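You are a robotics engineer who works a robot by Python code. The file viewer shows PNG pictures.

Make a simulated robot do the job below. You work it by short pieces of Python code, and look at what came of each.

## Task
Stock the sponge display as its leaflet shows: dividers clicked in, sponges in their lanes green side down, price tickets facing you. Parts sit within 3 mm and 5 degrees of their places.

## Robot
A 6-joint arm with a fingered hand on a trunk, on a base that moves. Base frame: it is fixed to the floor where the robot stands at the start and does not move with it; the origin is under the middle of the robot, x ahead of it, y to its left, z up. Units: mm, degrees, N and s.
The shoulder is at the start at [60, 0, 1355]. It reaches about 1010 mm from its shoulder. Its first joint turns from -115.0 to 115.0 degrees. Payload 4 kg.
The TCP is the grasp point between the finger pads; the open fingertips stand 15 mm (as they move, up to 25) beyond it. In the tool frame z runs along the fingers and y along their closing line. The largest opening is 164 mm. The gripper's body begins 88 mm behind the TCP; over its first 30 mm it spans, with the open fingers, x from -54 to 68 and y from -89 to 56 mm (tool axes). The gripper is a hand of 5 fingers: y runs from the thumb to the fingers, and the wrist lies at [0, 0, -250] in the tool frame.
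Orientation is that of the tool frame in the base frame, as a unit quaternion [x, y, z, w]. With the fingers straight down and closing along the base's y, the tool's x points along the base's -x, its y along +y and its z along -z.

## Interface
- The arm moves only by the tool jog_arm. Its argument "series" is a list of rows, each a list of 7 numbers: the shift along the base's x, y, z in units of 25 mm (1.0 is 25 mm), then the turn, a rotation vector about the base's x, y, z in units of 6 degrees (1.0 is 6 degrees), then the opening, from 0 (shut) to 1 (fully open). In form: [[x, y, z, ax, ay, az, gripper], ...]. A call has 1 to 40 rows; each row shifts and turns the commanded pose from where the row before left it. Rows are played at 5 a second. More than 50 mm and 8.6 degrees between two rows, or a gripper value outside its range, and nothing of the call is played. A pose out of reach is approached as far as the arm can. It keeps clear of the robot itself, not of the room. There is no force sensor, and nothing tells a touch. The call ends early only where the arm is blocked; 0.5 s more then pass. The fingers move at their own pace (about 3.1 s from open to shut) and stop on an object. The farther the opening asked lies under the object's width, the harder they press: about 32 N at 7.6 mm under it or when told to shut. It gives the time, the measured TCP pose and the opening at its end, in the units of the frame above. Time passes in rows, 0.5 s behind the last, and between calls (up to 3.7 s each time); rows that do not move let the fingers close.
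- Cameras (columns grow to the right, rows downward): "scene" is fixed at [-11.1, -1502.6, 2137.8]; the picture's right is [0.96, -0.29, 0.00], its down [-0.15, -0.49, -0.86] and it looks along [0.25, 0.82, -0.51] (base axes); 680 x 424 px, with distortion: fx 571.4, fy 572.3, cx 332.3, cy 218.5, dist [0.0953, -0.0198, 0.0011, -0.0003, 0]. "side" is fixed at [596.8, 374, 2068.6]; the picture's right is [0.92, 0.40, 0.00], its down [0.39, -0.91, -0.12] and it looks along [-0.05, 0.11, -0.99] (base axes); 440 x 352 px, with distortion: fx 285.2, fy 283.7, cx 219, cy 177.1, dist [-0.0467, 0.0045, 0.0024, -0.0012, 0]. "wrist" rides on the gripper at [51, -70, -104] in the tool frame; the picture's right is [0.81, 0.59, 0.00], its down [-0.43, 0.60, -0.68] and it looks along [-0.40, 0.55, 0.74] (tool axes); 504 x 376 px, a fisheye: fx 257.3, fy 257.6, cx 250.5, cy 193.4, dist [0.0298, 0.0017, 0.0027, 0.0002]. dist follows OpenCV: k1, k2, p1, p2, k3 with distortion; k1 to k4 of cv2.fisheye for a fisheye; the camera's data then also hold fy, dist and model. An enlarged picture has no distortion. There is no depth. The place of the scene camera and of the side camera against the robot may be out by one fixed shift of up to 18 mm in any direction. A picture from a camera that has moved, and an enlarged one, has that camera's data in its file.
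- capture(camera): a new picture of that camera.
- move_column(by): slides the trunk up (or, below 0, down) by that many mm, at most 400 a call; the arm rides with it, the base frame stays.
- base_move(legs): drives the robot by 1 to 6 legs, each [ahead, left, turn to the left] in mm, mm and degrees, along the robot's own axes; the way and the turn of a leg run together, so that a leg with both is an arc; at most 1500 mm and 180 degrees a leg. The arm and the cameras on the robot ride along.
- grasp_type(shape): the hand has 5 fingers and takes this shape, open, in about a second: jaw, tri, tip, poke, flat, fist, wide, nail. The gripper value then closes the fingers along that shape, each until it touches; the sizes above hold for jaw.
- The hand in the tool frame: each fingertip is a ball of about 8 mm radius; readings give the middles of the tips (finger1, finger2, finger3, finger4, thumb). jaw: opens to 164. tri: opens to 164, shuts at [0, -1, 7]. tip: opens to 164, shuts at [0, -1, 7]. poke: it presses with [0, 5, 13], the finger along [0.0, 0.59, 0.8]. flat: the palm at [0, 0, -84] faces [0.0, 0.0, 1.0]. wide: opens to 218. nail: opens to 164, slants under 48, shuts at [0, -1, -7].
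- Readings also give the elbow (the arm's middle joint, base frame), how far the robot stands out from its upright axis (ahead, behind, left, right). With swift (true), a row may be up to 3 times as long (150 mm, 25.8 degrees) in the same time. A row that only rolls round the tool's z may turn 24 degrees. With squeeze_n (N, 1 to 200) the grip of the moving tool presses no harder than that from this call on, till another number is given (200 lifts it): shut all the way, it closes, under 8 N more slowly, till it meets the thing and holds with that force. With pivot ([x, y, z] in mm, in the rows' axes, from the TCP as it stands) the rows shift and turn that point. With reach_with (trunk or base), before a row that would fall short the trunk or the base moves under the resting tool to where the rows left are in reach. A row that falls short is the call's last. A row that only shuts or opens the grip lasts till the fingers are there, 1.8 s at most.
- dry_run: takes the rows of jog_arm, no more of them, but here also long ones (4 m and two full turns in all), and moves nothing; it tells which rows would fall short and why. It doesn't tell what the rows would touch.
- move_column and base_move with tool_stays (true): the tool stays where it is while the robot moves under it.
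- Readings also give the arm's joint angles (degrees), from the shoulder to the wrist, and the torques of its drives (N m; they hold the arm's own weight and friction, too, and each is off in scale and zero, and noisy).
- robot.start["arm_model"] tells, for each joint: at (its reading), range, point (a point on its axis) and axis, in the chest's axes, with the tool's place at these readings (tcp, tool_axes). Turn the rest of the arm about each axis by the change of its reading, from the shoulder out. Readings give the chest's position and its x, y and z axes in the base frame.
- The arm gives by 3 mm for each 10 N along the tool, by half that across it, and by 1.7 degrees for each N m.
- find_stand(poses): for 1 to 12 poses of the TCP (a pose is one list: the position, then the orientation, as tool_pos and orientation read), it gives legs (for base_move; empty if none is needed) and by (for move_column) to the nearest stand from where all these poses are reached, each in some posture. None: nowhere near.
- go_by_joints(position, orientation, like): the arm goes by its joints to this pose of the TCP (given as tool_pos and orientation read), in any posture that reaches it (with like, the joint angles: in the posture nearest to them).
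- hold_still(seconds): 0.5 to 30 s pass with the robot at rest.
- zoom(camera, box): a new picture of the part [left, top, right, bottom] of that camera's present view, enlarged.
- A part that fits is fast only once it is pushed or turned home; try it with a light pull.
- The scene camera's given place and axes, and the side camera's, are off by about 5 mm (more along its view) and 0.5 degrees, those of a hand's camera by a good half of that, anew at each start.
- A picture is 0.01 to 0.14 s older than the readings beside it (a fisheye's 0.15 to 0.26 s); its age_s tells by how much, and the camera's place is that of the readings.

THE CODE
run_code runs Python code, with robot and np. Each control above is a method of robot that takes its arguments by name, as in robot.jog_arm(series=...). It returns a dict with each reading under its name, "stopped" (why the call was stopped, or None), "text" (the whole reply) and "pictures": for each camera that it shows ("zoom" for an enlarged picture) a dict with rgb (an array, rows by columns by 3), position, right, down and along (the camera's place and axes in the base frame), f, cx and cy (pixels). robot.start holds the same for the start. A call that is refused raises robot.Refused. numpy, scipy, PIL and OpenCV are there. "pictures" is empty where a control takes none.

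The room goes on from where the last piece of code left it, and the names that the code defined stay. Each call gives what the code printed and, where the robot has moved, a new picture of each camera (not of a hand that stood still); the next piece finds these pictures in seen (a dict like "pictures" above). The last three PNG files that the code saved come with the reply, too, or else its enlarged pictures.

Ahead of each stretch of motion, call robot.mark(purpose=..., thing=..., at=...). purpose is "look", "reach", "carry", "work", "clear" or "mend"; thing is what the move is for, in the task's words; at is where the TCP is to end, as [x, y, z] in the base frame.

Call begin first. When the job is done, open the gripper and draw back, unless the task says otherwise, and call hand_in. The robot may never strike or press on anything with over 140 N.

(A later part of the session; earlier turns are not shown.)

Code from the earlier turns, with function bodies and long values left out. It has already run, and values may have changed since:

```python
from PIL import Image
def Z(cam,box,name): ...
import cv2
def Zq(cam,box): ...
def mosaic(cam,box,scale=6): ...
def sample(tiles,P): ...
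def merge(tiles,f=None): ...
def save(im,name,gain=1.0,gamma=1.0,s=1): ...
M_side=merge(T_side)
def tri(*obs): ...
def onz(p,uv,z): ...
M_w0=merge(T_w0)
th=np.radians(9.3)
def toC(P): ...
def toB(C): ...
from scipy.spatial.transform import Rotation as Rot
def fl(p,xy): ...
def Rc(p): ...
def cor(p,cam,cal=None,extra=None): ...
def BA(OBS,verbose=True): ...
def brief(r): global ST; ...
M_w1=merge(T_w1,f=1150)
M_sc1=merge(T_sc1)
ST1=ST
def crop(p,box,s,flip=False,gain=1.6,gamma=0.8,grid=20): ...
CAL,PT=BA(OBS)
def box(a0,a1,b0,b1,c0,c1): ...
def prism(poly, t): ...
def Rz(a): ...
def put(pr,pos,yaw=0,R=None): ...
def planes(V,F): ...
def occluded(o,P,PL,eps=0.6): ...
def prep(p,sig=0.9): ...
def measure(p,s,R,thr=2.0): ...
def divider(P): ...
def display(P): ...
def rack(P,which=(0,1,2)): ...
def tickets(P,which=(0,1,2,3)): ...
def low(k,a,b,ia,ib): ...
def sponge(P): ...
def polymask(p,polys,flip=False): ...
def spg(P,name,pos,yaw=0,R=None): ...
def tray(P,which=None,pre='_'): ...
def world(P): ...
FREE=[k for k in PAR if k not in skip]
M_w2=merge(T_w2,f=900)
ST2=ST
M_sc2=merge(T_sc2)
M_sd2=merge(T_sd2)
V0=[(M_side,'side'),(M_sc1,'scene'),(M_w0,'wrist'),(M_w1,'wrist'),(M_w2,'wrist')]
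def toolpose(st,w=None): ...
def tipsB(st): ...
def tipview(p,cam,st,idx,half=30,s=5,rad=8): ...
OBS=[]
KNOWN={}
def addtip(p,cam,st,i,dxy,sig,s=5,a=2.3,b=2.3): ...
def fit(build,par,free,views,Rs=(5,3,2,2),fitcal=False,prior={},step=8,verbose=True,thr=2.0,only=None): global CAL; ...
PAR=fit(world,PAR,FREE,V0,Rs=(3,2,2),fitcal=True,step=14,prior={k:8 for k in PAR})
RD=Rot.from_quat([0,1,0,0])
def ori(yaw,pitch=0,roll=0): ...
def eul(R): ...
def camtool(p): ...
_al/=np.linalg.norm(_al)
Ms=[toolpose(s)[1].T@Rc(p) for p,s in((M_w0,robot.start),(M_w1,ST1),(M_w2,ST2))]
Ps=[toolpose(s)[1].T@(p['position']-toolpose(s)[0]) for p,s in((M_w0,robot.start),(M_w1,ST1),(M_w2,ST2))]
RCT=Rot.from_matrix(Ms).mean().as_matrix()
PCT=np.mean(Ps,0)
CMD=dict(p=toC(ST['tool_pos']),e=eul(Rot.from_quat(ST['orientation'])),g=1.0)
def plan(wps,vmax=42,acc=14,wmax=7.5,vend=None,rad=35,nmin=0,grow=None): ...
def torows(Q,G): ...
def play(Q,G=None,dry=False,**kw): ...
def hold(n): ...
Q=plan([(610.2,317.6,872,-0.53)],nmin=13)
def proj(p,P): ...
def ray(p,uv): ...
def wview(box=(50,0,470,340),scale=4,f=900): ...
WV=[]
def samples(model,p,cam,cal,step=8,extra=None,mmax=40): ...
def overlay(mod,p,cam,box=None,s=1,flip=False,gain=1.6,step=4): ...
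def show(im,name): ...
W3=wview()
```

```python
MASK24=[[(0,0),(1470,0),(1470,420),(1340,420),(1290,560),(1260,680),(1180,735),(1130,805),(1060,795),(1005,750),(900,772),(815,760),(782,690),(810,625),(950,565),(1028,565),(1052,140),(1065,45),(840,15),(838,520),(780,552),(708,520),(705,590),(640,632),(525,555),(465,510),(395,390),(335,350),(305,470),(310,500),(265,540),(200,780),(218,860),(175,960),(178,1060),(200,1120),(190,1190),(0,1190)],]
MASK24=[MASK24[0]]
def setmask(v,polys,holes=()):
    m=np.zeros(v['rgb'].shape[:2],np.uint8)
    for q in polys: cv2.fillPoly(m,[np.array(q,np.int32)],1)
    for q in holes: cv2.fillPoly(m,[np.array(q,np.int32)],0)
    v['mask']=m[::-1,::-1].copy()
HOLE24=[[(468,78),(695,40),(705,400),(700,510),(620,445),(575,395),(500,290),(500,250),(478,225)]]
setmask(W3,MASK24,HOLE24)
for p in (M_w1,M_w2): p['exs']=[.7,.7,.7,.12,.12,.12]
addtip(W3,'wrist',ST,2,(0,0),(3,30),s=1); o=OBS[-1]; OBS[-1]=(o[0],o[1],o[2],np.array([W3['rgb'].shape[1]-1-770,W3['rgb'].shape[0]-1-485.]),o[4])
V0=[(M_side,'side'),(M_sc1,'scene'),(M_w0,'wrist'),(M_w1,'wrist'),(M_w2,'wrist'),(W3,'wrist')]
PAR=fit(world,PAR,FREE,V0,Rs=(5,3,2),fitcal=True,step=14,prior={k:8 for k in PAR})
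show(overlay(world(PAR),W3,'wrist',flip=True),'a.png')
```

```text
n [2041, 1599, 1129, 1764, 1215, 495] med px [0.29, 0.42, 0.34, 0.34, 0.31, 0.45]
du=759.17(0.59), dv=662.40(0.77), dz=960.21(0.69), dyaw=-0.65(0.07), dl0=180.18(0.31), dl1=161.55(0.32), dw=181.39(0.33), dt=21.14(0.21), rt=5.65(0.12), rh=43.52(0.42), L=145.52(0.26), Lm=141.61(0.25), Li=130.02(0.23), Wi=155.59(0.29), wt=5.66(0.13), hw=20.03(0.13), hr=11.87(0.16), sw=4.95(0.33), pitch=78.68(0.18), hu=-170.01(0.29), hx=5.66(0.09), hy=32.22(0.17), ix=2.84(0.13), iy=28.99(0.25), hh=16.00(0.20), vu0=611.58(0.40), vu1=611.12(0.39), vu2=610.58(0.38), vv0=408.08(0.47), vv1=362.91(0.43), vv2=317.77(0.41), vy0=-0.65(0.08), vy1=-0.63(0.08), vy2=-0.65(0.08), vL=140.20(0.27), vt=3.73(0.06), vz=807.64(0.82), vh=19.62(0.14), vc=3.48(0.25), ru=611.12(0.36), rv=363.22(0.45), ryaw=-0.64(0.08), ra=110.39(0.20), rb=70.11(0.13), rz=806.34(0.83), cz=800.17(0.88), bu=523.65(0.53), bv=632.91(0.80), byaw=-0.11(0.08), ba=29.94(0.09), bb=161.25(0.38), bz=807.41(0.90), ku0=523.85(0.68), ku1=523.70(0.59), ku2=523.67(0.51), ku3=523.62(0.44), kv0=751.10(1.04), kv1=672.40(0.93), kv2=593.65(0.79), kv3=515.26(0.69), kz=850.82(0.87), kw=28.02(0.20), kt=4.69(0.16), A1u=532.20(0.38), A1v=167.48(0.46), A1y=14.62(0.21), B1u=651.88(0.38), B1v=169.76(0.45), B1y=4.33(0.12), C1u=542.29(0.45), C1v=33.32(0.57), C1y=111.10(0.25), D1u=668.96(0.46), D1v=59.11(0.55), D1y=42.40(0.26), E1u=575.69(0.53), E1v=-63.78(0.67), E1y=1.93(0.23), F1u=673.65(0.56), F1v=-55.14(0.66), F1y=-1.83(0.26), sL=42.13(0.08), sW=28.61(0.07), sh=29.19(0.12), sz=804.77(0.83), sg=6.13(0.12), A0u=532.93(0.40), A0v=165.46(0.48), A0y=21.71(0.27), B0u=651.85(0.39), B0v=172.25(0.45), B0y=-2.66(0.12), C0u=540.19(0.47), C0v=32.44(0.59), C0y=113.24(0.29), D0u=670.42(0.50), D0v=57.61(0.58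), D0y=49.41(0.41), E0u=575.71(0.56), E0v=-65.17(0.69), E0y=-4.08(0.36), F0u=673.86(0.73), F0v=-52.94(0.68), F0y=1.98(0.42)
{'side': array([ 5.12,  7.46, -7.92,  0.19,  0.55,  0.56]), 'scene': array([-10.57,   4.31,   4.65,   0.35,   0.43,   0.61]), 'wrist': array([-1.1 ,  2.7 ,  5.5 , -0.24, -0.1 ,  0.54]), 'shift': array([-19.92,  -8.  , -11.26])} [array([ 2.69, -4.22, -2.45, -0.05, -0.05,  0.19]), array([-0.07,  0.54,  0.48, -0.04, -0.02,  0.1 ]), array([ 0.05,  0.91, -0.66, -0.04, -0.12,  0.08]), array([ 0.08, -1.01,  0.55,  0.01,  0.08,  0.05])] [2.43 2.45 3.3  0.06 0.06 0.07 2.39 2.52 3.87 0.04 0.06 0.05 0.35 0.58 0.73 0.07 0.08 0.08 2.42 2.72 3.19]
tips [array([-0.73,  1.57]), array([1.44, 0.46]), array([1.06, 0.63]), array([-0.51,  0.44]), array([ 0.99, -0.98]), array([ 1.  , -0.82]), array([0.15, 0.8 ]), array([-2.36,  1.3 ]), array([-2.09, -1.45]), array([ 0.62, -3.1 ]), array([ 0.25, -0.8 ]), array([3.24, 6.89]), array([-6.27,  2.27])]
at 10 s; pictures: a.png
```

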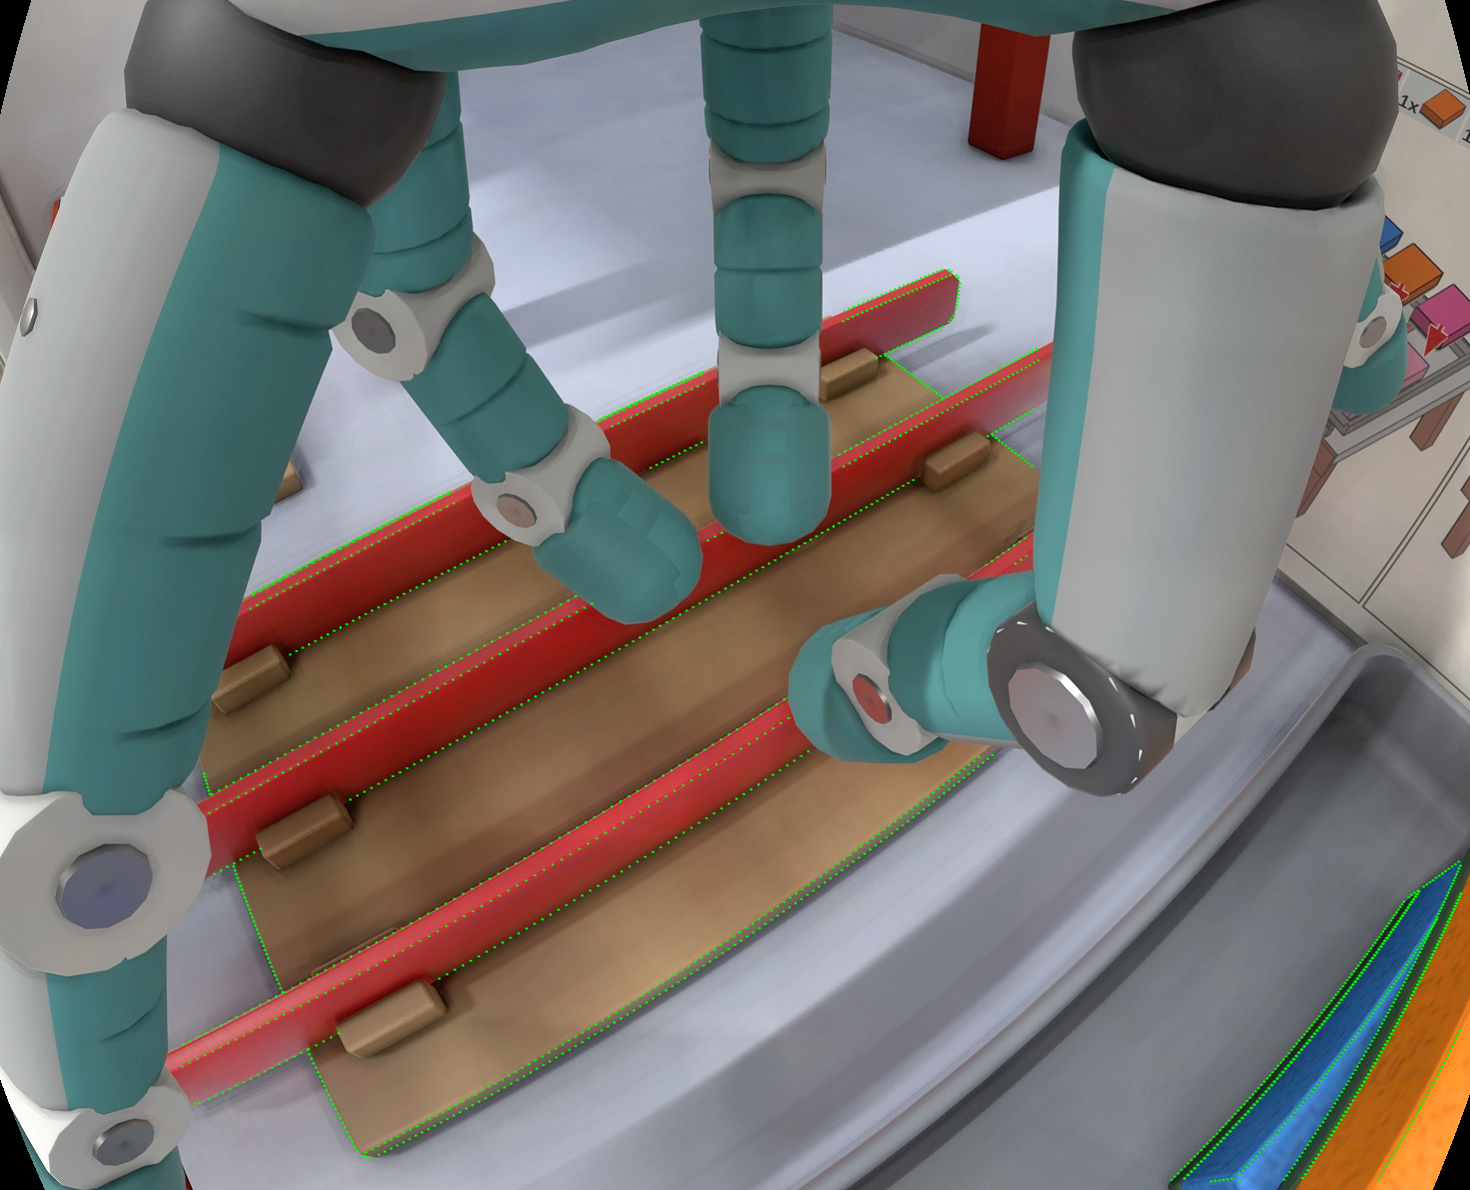

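```python
CAL['f']=np.zeros(3); CI={'side':0,'scene':1,'wrist':2}
def cor(p,cam,cal=None,extra=None):
    cal=cal or CAL
    if '_R' not in p: p['_R']=Rc(p)
    R=p['_R']; c=cal[cam] if extra is None else cal[cam]+extra
    pos=np.array(p['position'],float)+R@c[:3]+(cal['shift'] if cam!='wrist' else 0)
    R2=R@cv2.Rodrigues(np.radians(c[3:]))[0]
    q=dict(p); del q['_R']; q.update(position=pos,right=R2[:,0],down=R2[:,1],along=R2[:,2],f=p['f']*(1+cal['f'][CI[cam]]/100)); return q
FS=0.5
def fit(build,par,free,views,Rs=(5,3,2,2),fitcal=False,prior={},step=8,verbose=True,thr=2.0,only=None,fitex=False,mmax=40,sil=False):
    global CAL,LASTMS
    par=dict(par); p0=dict(par); cal=CAL
    sig=np.r_[3,3,6,.35,.35,.35,3,3,6,.35,.35,.35,2,2,3,.25,.25,.25,9,9,9,FS,FS,FS]; nc=24 if fitcal else 0
    wv=[p for p,c in views if c=='wrist'] if (fitcal or fitex) else []; nf=len(free)
    def un(x): y=x[nf:]; return {'side':y[0:6],'scene':y[6:12],'wrist':y[12:18],'shift':y[18:21],'f':y[21:24]} if fitcal else cal
    for R in Rs:
        mod=build(par); ms=[measure(p,samples(mod,p,c,cal,step,p.get('ex'),mmax),R*p.get('rs',1),thr) for p,c in views]
        if only:
            keep=[i for i,n in enumerate(mod) if n.startswith(only)]
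            ms=[{k:v[np.isin(m['k'],keep)] for k,v in m.items()} for m in ms]
        cache={}
        def res(x):
            key=x[:nf].tobytes()
            if key not in cache:
                pp=dict(par); pp.update(zip(free,x[:nf])); cache[key]=np.vstack([v[0] for v in build(pp).values()])
            VV=cache[key]; r=[]; cl=un(x); iw=0
            for (p,c),m in zip(views,ms):
                ex=p.get('ex')
                if wv and c=='wrist': ex=x[nf+nc+6*iw:nf+nc+6+6*iw]; iw+=1
                P=VV[m['ia']]*(1-m['t'][:,None])+VV[m['ib']]*m['t'][:,None]
                rr=((proj(cor(p,c,cl,ex),P)[0]-m['m'])*m['n']).sum(1)/p.get('rs',1)
                r.append(np.sign(rr)*np.sqrt(np.log1p((rr/0.7)**2))*0.5*p.get('w',1)*np.minimum(1,m['G']/8)**.5)
            pr=[(x[i]-p0[k])/prior.get(k,10.) for i,k in enumerate(free)]
            if wv: pr=np.r_[pr,x[nf+nc:]/np.ravel([p.get('exs',[.7,.7,.7,.12,.12,.12]) for p in wv])]
            if fitcal: pr=np.r_[pr,x[nf:nf+nc]/sig,np.ravel([(proj(cor(p,c,cl),KNOWN[n])[0]-uv)/s for p,c,n,uv,s in OBS if n in KNOWN])]
            return np.concatenate(r+[pr])
        x=np.array([par[k] for k in free],float)
        if fitcal: x=np.r_[x,cal['side'],cal['scene'],cal['wrist'],cal['shift'],cal['f']]
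        if wv: x=np.r_[x,np.ravel([p.get('ex',np.zeros(6)) for p in wv])]
        I=np.eye(len(x))
        for it in range(8):
            r0=res(x); J=np.stack([(res(x+1e-3*I[i])-r0)/1e-3 for i in range(len(x))],1)
            Hh=J.T@J; dx=-np.linalg.solve(Hh+1e-6*I,J.T@r0); a=1.
            while a>0.05 and (res(x+a*dx)**2).sum()>(r0**2).sum(): a/=2
            x=x+a*dx; cache.clear()
            if np.abs(a*dx).max()<0.01: break
        par.update(zip(free,x[:nf])); cal=un(x)
        for i,p in enumerate(wv): p['ex']=x[nf+nc+6*i:nf+nc+6+6*i]
    sd=np.sqrt(np.diag(np.linalg.inv(Hh+1e-6*I))); LASTMS=ms
    if fitcal: CAL=cal
    if verbose:
        print('cost %.1f'%(r0**2).sum(),'n',[len(m['t']) for m in ms],'med px',[round(float(np.median(np.abs(((m['uv']-m['m'])*m['n']).sum(1)))),2) if len(m['t']) else None for m in ms])
        print(', '.join('%s=%.2f(%.2f)'%(k,par[k],s) for k,s in zip(free,sd) if verbose is True or k in verbose))
        with np.printoptions(precision=2):
            if wv: print('ex',[p['ex'] for p in wv])
            if fitcal:
                print(CAL,sd[nf:nf+nc]); print('tips',[(proj(cor(p,c,cal),KNOWN[n])[0]-uv) for p,c,n,uv,s in OBS if n in KNOWN])
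    return par
KEY=('du','dv','dz','dyaw','dw','pitch','Li','Lm','L','Wi','vu2','vv2','vy2','vz','vL','vh','vt','ra','rb','cz','sL','sW','sh','sz','sw')
PAR=fit(world,PAR,FREE,V0,Rs=(2.5,2,2),fitcal=True,step=14,prior={k:8 for k in PAR},verbose=KEY)
```

```text
cost 774.7 n [2039, 1609, 1130, 1763, 1215, 493] med px [0.27, 0.42, 0.34, 0.33, 0.3, 0.38]
du=759.26(0.61), dv=662.23(0.83), dz=960.32(0.70), dyaw=-0.67(0.07), dw=181.34(0.37), L=145.47(0.28), Lm=141.58(0.28), Li=129.97(0.25), Wi=155.53(0.33), sw=4.95(0.34), pitch=78.65(0.19), vu2=610.58(0.38), vv2=317.73(0.42), vy2=-0.66(0.08), vL=140.16(0.29), vt=3.73(0.06), vz=807.83(0.85), vh=19.61(0.14), ra=110.36(0.22), rb=70.10(0.14), cz=800.36(0.91), sL=42.12(0.09), sW=28.59(0.07), sh=29.17(0.12), sz=804.97(0.86)
ex [array([ 2.77, -4.35, -2.63, -0.05, -0.05,  0.18]), array([-0.16,  0.5 ,  0.41, -0.03, -0.02,  0.09]), array([-0.  ,  0.88, -0.65, -0.04, -0.12,  0.07]), array([ 0.08, -0.99,  0.6 ,  0.01,  0.07,  0.04])]
{'side': array([ 5.48,  7.46, -6.95,  0.18,  0.56,  0.58]), 'scene': array([-10.61,   4.03,   3.76,   0.36,   0.45,   0.62]), 'wrist': array([-1.12,  2.72,  5.09, -0.25, -0.1 ,  0.57]), 'shift': array([-20.47,  -7.86, -11.93]), 'f': array([-0.13,  0.06,  0.11])} [2.51 2.52 4.37 0.06 0.06 0.07 2.4  2.61 5.03 0.04 0.06 0.05 0.36 0.59 0.85 0.08 0.08 0.08 2.46 2.81 3.45 0.34 0.23 0.13]
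tips [array([-0.79,  1.65]), array([1.48, 0.49]), array([1.09, 0.7 ]), array([-0.55,  0.43]), array([ 1.04, -1.02]), array([ 1.04, -0.83]), array([0.07, 0.95]), array([-2.43,  1.33]), array([-2.08, -1.46]), array([ 0.73, -3.03]), array([ 0.29, -0.65]), array([3.45, 6.28]), array([-6.12,  1.83])]
at 10 s; pictures: none, as the robot has not moved
```

```python
Q=plan([(610.6,319.4,826.3,-0.6)],vmax=20,acc=8,vend=5)
Q=np.vstack([Q,Q[-1],Q[-1],Q[-1]]); G=np.r_[np.full(len(Q)-2,18/164),0,0]
r=play(Q,G)
W4=wview(); show(overlay(world(PAR),W4,'wrist',flip=True),'a.png')
```

```text
t 12.7 stop None C [609.8 317.8 826.4] rot(cart zyx) [-0.81, 0.0, 0.0] open 2.8
 tips [[104.4, -34.0, -3.6], [5.9, 5.7, 5.7], [-4.5, 5.8, 7.3], [-105.5, -34.7, -4.0], [0.1, -5.7, 4.0]]
 j [10.2, 45.8, 0.0, 114.0, 0.1, 20.0, -108.5] tq [-0.2, -23.36, 0.2, -5.29, 0.08, -0.04, -0.29] chest [41.8, 491.0, 1226.1]
 rows 8 cmd [610.6 319.4 826.3] [-0.6, 0.0, 0.0] meas-cmd [-0.8 -1.6  0.1]
at 13 s; pictures: scene, wrist, side, a.png
```

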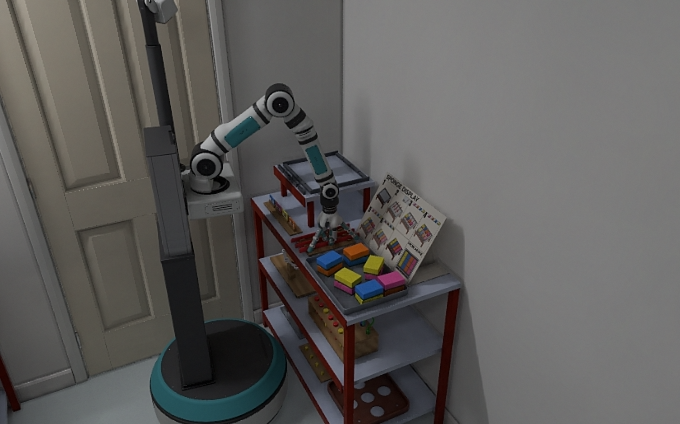

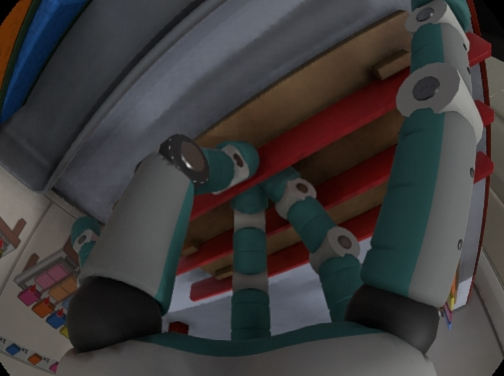

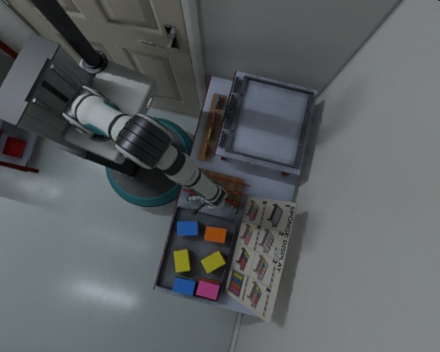

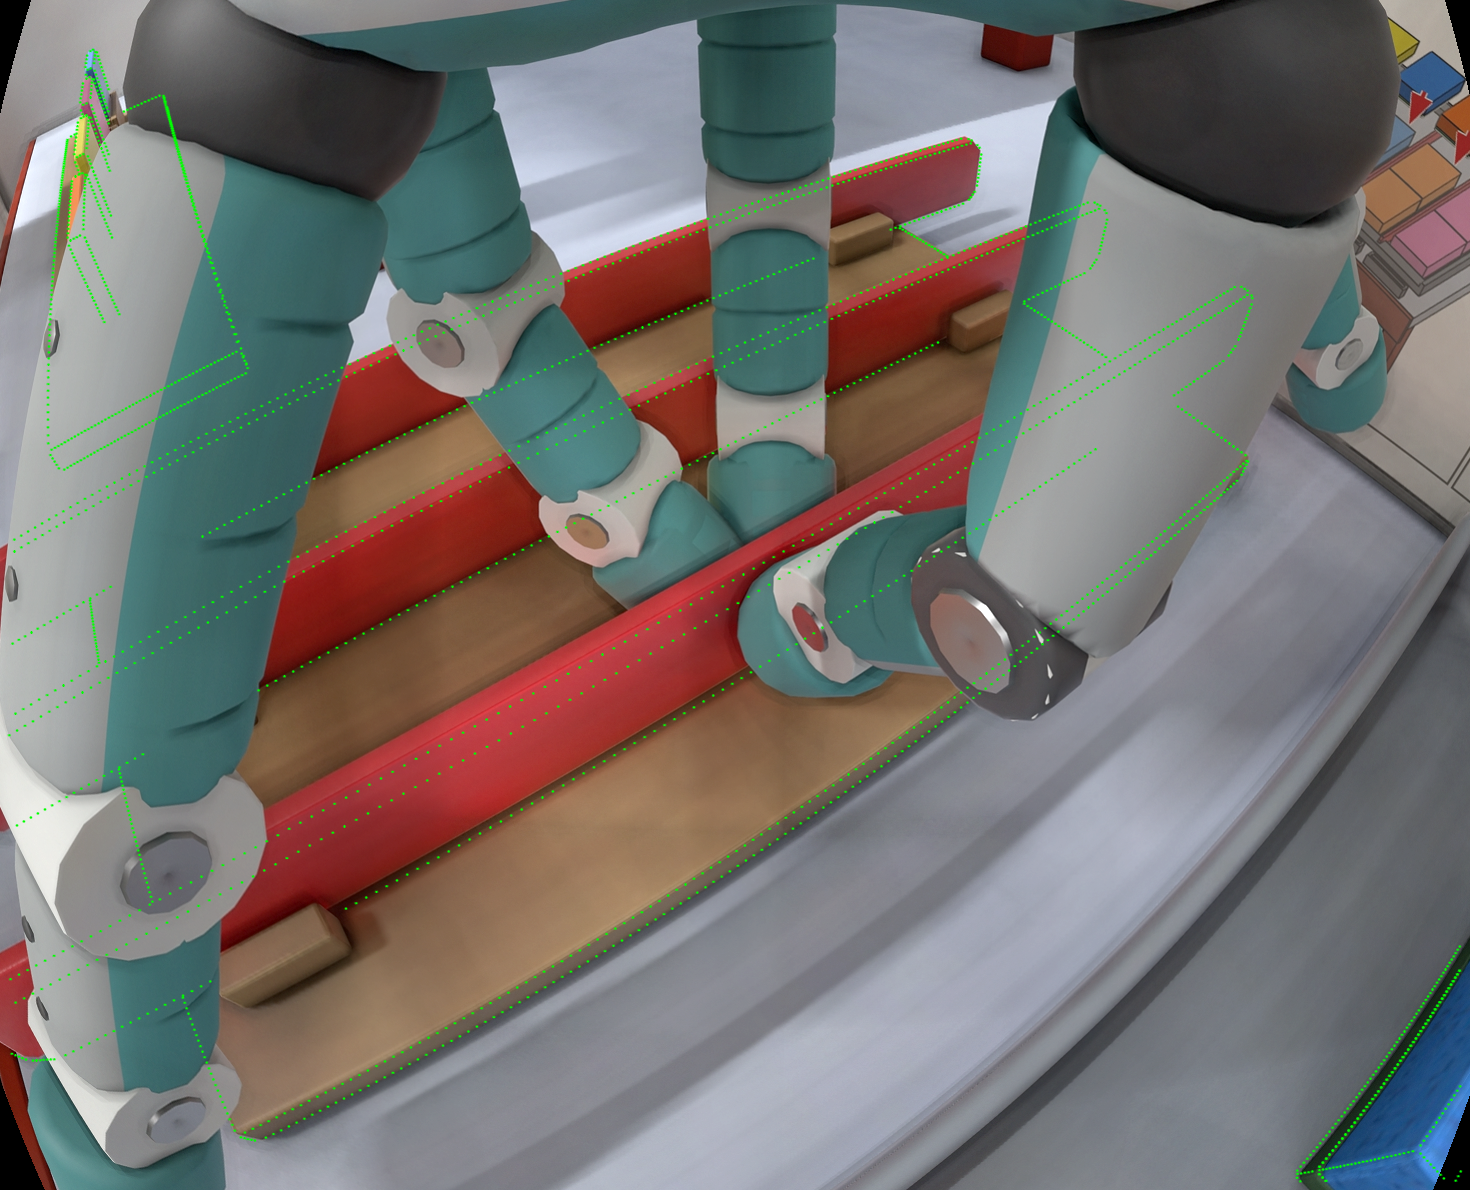

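```python
WV.pop()
def wview(box=(0,0,504,376),scale=4,f=900):
    tiles=mosaic('wrist',box,scale); p0=tiles[0]; k=f/257.3
    U,V=np.meshgrid(np.arange((box[0]-250.5)*k,(box[2]-250.5)*k),np.arange((box[1]-193.4)*k,(box[3]-193.4)*k)); t=np.hypot(U,V)/f
    P=p0['position']+1000*(p0['along']*np.cos(t)[...,None]+(U[...,None]*p0['right']+V[...,None]*p0['down'])/f*np.sinc(t/np.pi)[...,None])
    im=np.clip(sample(tiles,P),0,255).astype(np.uint8)
    v=dict(rgb=im,position=p0['position'],right=p0['right'],down=p0['down'],along=p0['along'],f=f,cx=-U[0,0],cy=-V[0,0],eq=True,rs=1.5,st={k:x for k,x in ST.items() if k!='pictures'},cmd=dict(CMD),exs=[.7,.7,.7,.12,.12,.12])
    WV.append(v); return v
W4=wview(); print(W4['rgb'].shape); show(overlay(world(PAR),W4,'wrist',flip=True),'a.png')
S4=merge(mosaic('scene',[280,200,385,265])); show(overlay(world(PAR),S4,'scene',s=2),'b.png')
```

```text
(1316, 1763, 3)
at 13 s; pictures: a.png, b.png
```

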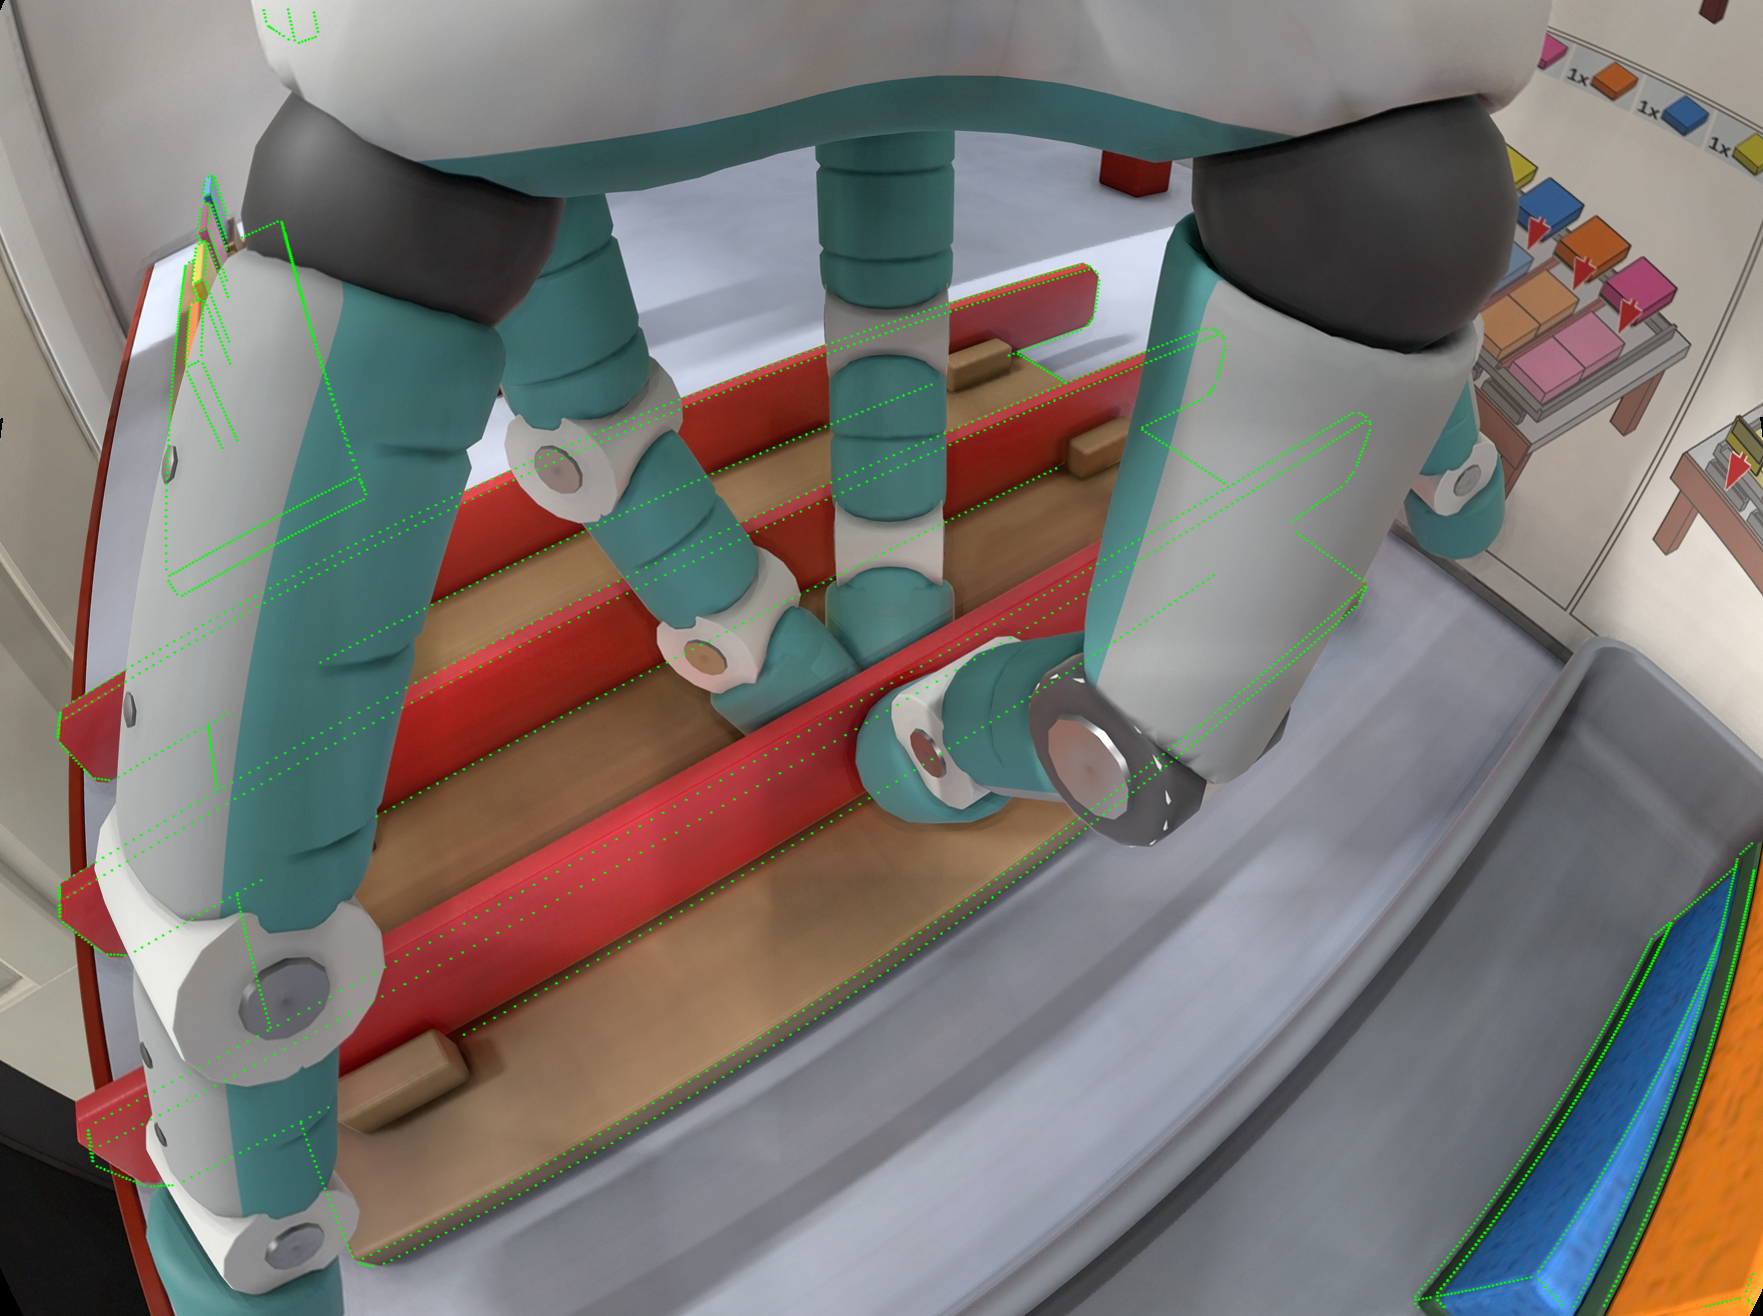

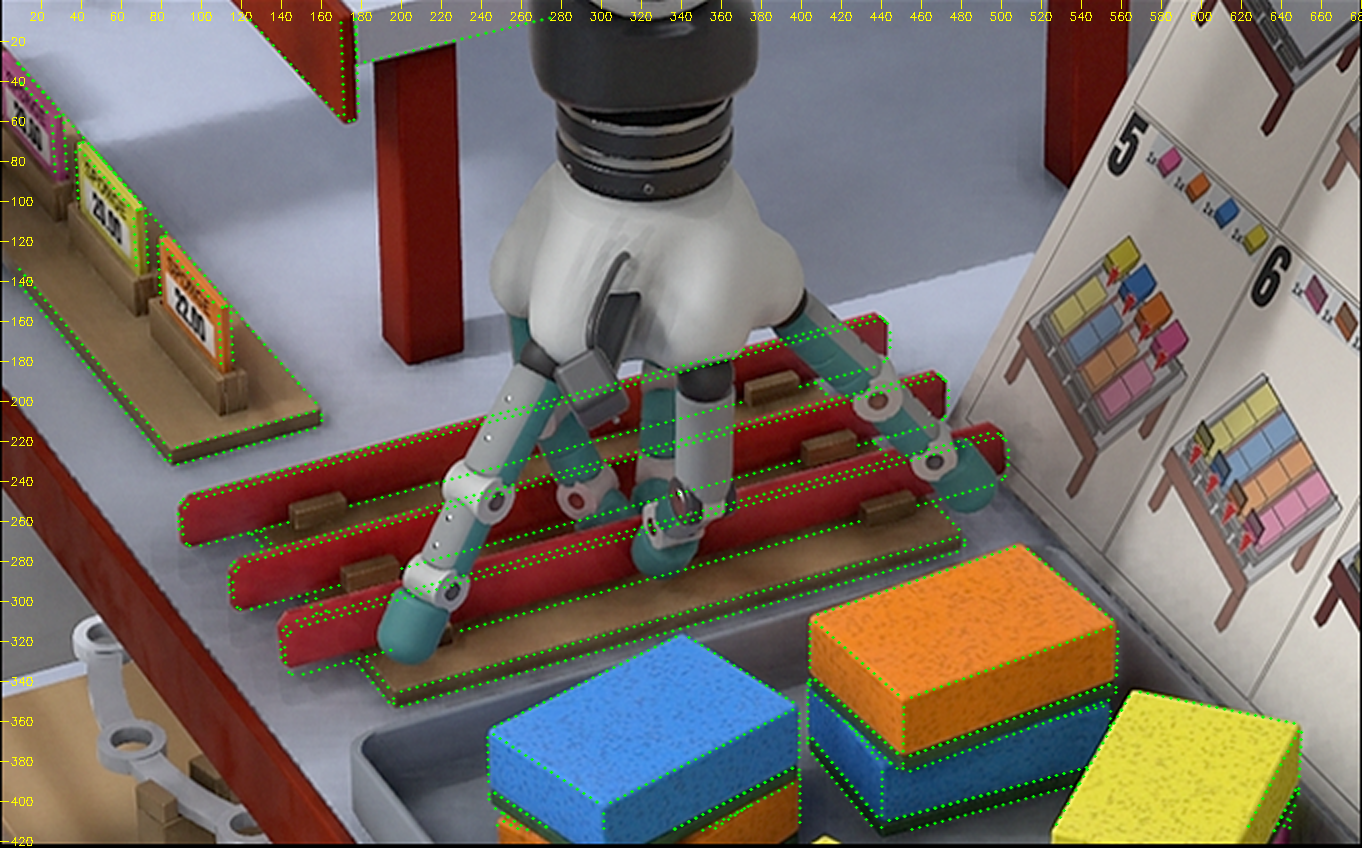

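```python
MASK0=[[(245,0),(1555,0),(1530,110),(1520,250),(1485,330),(1510,520),(1460,570),(1400,535),(1295,720),(1210,800),(1160,855),(1090,840),(1050,805),(1000,815),(940,832),(870,805),(848,750),(865,700),(995,630),(1078,625),(1160,235),(1185,200),(1185,170),(960,138),(962,612),(860,665),(748,728),(705,700),(650,640),(575,525),(500,480),(480,470),(430,620),(382,810),(370,890),(392,980),(345,1060),(345,1170),(365,1230),(345,1316),(140,1316),(140,1130),(128,970),(90,870),(115,750),(160,420),(210,260),(240,200),(275,100)]]
HOLE0=[[(615,198),(810,152),(818,570),(815,600),(805,590),(770,540),(690,425),(688,385),(655,345)]]
setmask(W4,MASK0,HOLE0)
def Rm(y,p,r): return Rot.from_euler('ZYX',[y,p,r],degrees=True).as_matrix()
def heldmodel(P,prim,name='held'):
    return {name:put(prim,(P['hu_'],P['hv_'],P['hz_']),R=Rm(P['hy_'],P['hp_'],P['hr_']))}
HF=['hu_','hv_','hz_','hy_','hp_','hr_']
def w4(P):
    m=rack(P,(0,1)); m.update(heldmodel(P,divider(P))); m.update(tickets(P)); m.update(tray(P,['B0','B1','A0','A1'])); return m
SD4=merge(mosaic('side',[180,160,255,218]))
P4=dict(PAR,hu_=610.3,hv_=318,hz_=809.5,hy_=-0.7,hp_=0,hr_=-5)
P4=fit(w4,P4,HF,[(W4,'wrist'),(S4,'scene'),(SD4,'side')],Rs=(10,6,3,2),fitex=True)
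show(overlay(w4(P4),W4,'wrist',flip=True),'a.png'); show(overlay(w4(P4),SD4,'side',s=3),'b.png')
```

```text
cost 253.4 n [583, 798, 336] med px [0.45, 0.66, 0.91]
hu_=610.33(0.28), hv_=317.71(0.16), hz_=810.19(0.25), hy_=-0.77(0.09), hp_=0.02(0.15), hr_=-9.97(0.50)
ex [array([ 0.45, -0.11,  0.56,  0.07,  0.07,  0.03])]
at 13 s; pictures: a.png, b.png
```

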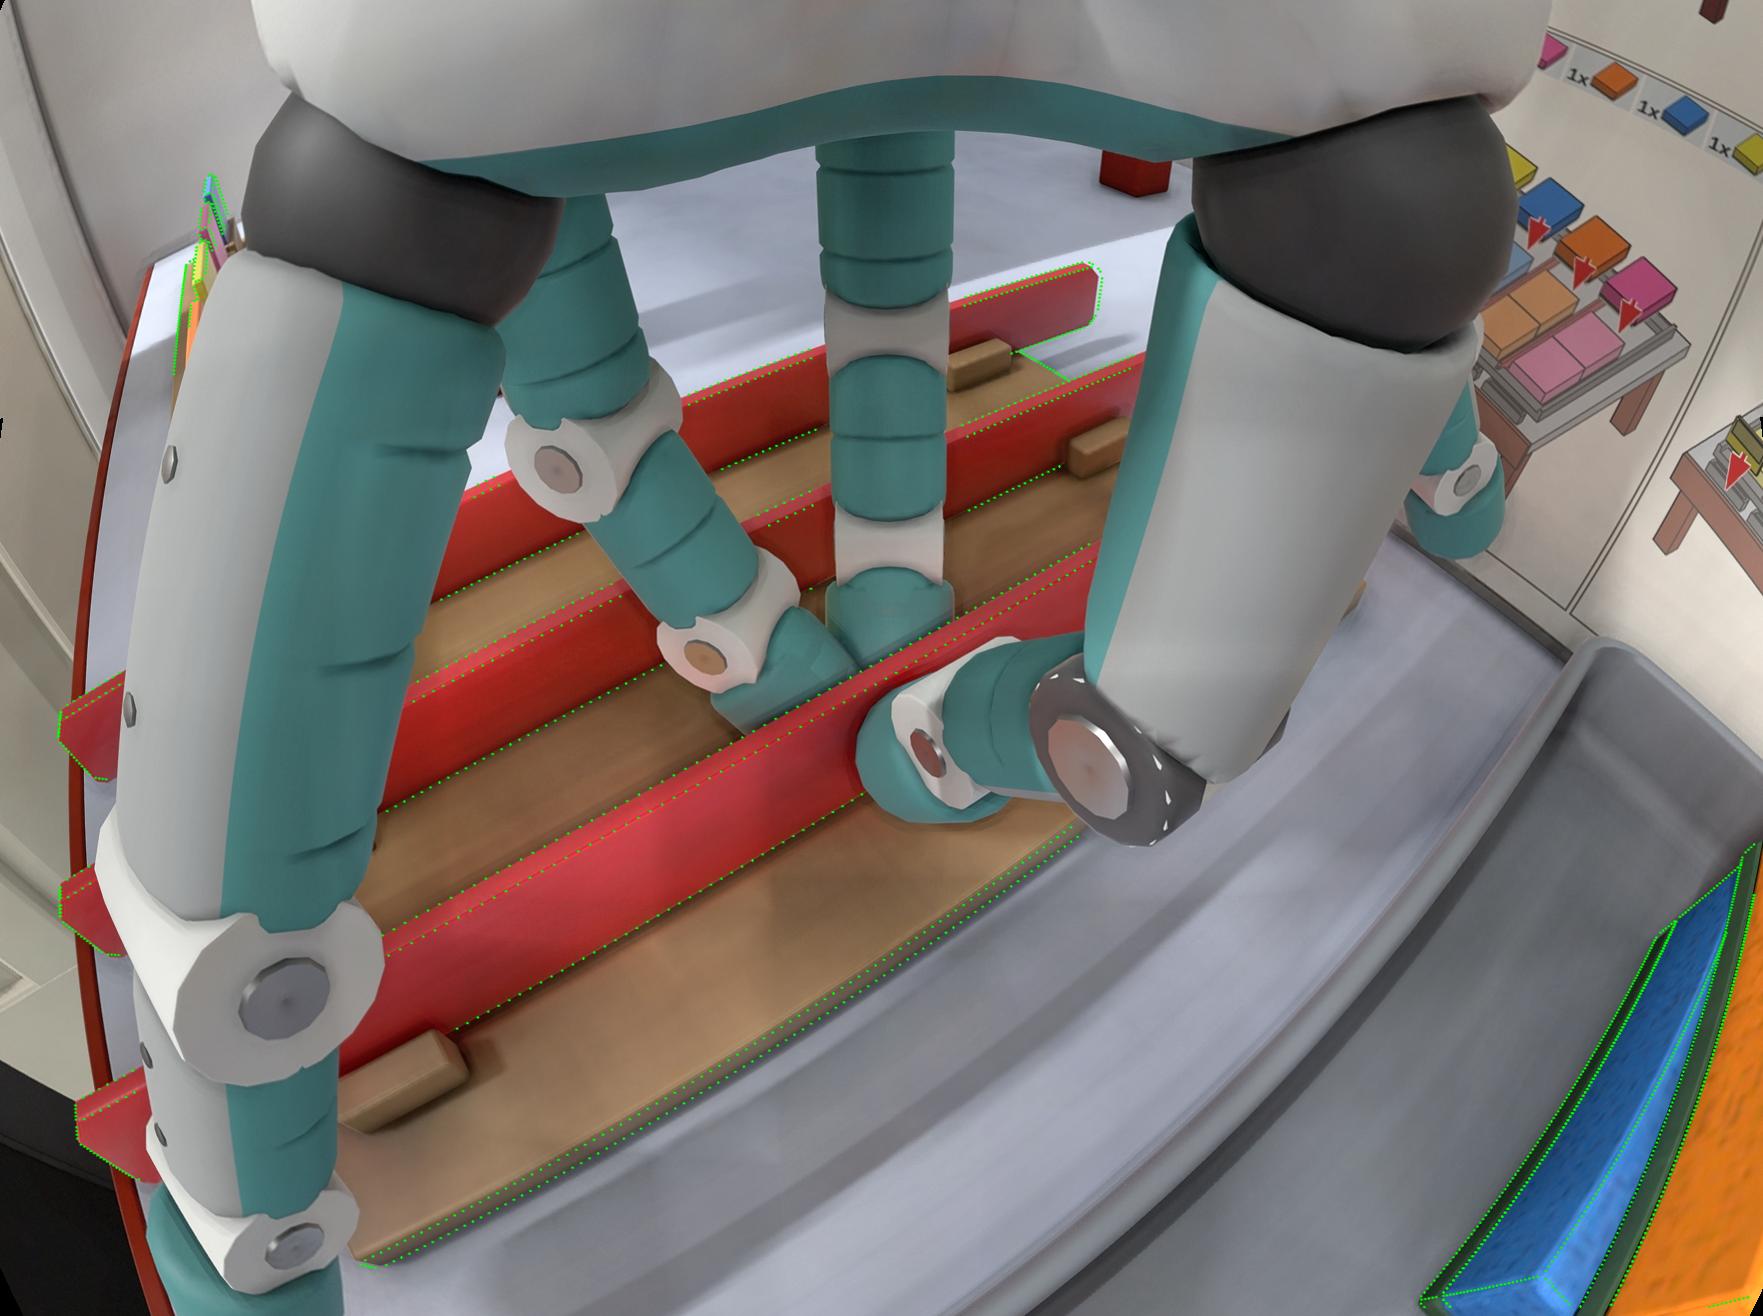

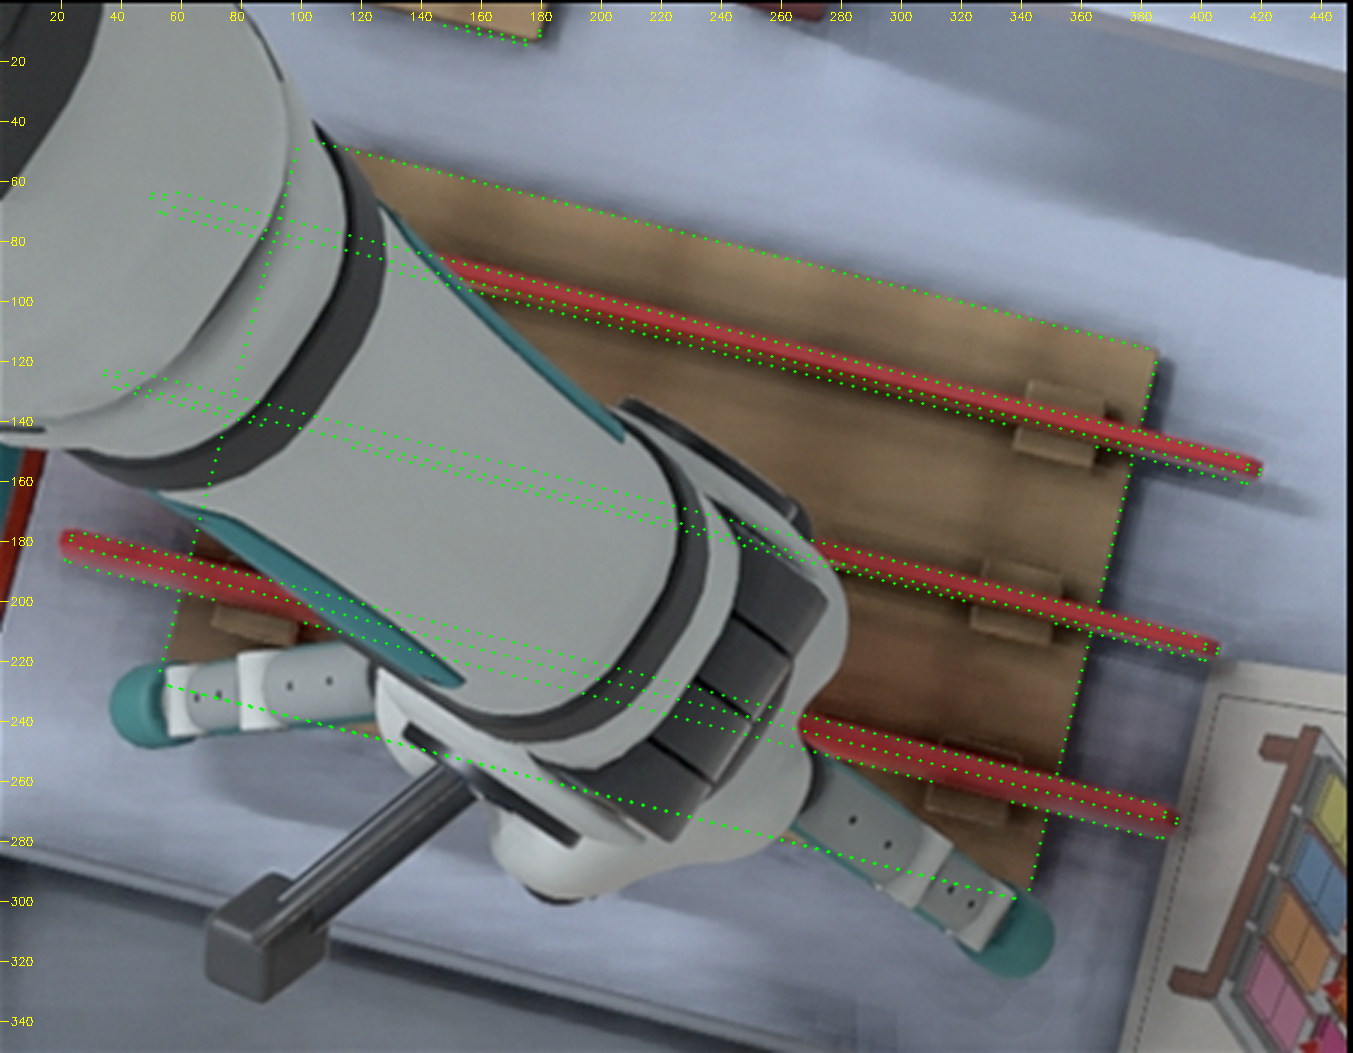

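```python
robot.mark(purpose='carry',thing='divider',at=toB([759.3,582,976]).tolist())
Q=plan([(610.6,319.4,880,-0.6),(630,430,1018,-0.6,0,6),(759.4,582.4,1020,-0.55,0,10),(759.4,582.4,998,-0.55,0,10)],vmax=42,acc=9,vend=6,rad=[25,60,14])
r=play(Q,0)
W5=wview(); setmask(W5,MASK0,HOLE0)
def sview(): return merge(mosaic('scene',[272,135,385,205]))
def dview(): return merge(mosaic('side',[208,68,322,180]))
S5=sview(); SD5=dview()
def w5(P):
    m=display(P); m.update(heldmodel(P,divider(P))); return m
P5=dict(PAR,hu_=759.3,hv_=583.6,hz_=982,hy_=-0.7,hp_=0,hr_=0)
show(overlay(w5(P5),W5,'wrist',flip=True),'a.png'); show(overlay(w5(P5),SD5,'side',s=2),'b.png'); show(overlay(w5(P5),S5,'scene',s=2),'c.png')
```

```text
t 16.5 stop None C [759.4 581.  997.5] rot(cart zyx) [-0.68, -0.18, 10.0] open 2.0
 tips [[96.4, -30.5, 2.1], [5.8, 7.8, 7.1], [-5.2, 6.5, 7.4], [-95.7, -31.3, 1.4], [0.1, -5.7, 4.0]]
 j [-15.7, 38.3, 0.0, 92.0, 13.3, 48.9, -91.3] tq [0.08, -25.15, 0.16, -9.7, 0.21, -0.15, -0.31] chest [42.1, 492.4, 1225.6]
 rows 16 cmd [759.4 582.4 998. ] [-0.55, 0.0, 10.0] meas-cmd [-0.  -1.4 -0.5]
at 17 s; pictures: scene, wrist, side, a.png, b.png, c.png
```

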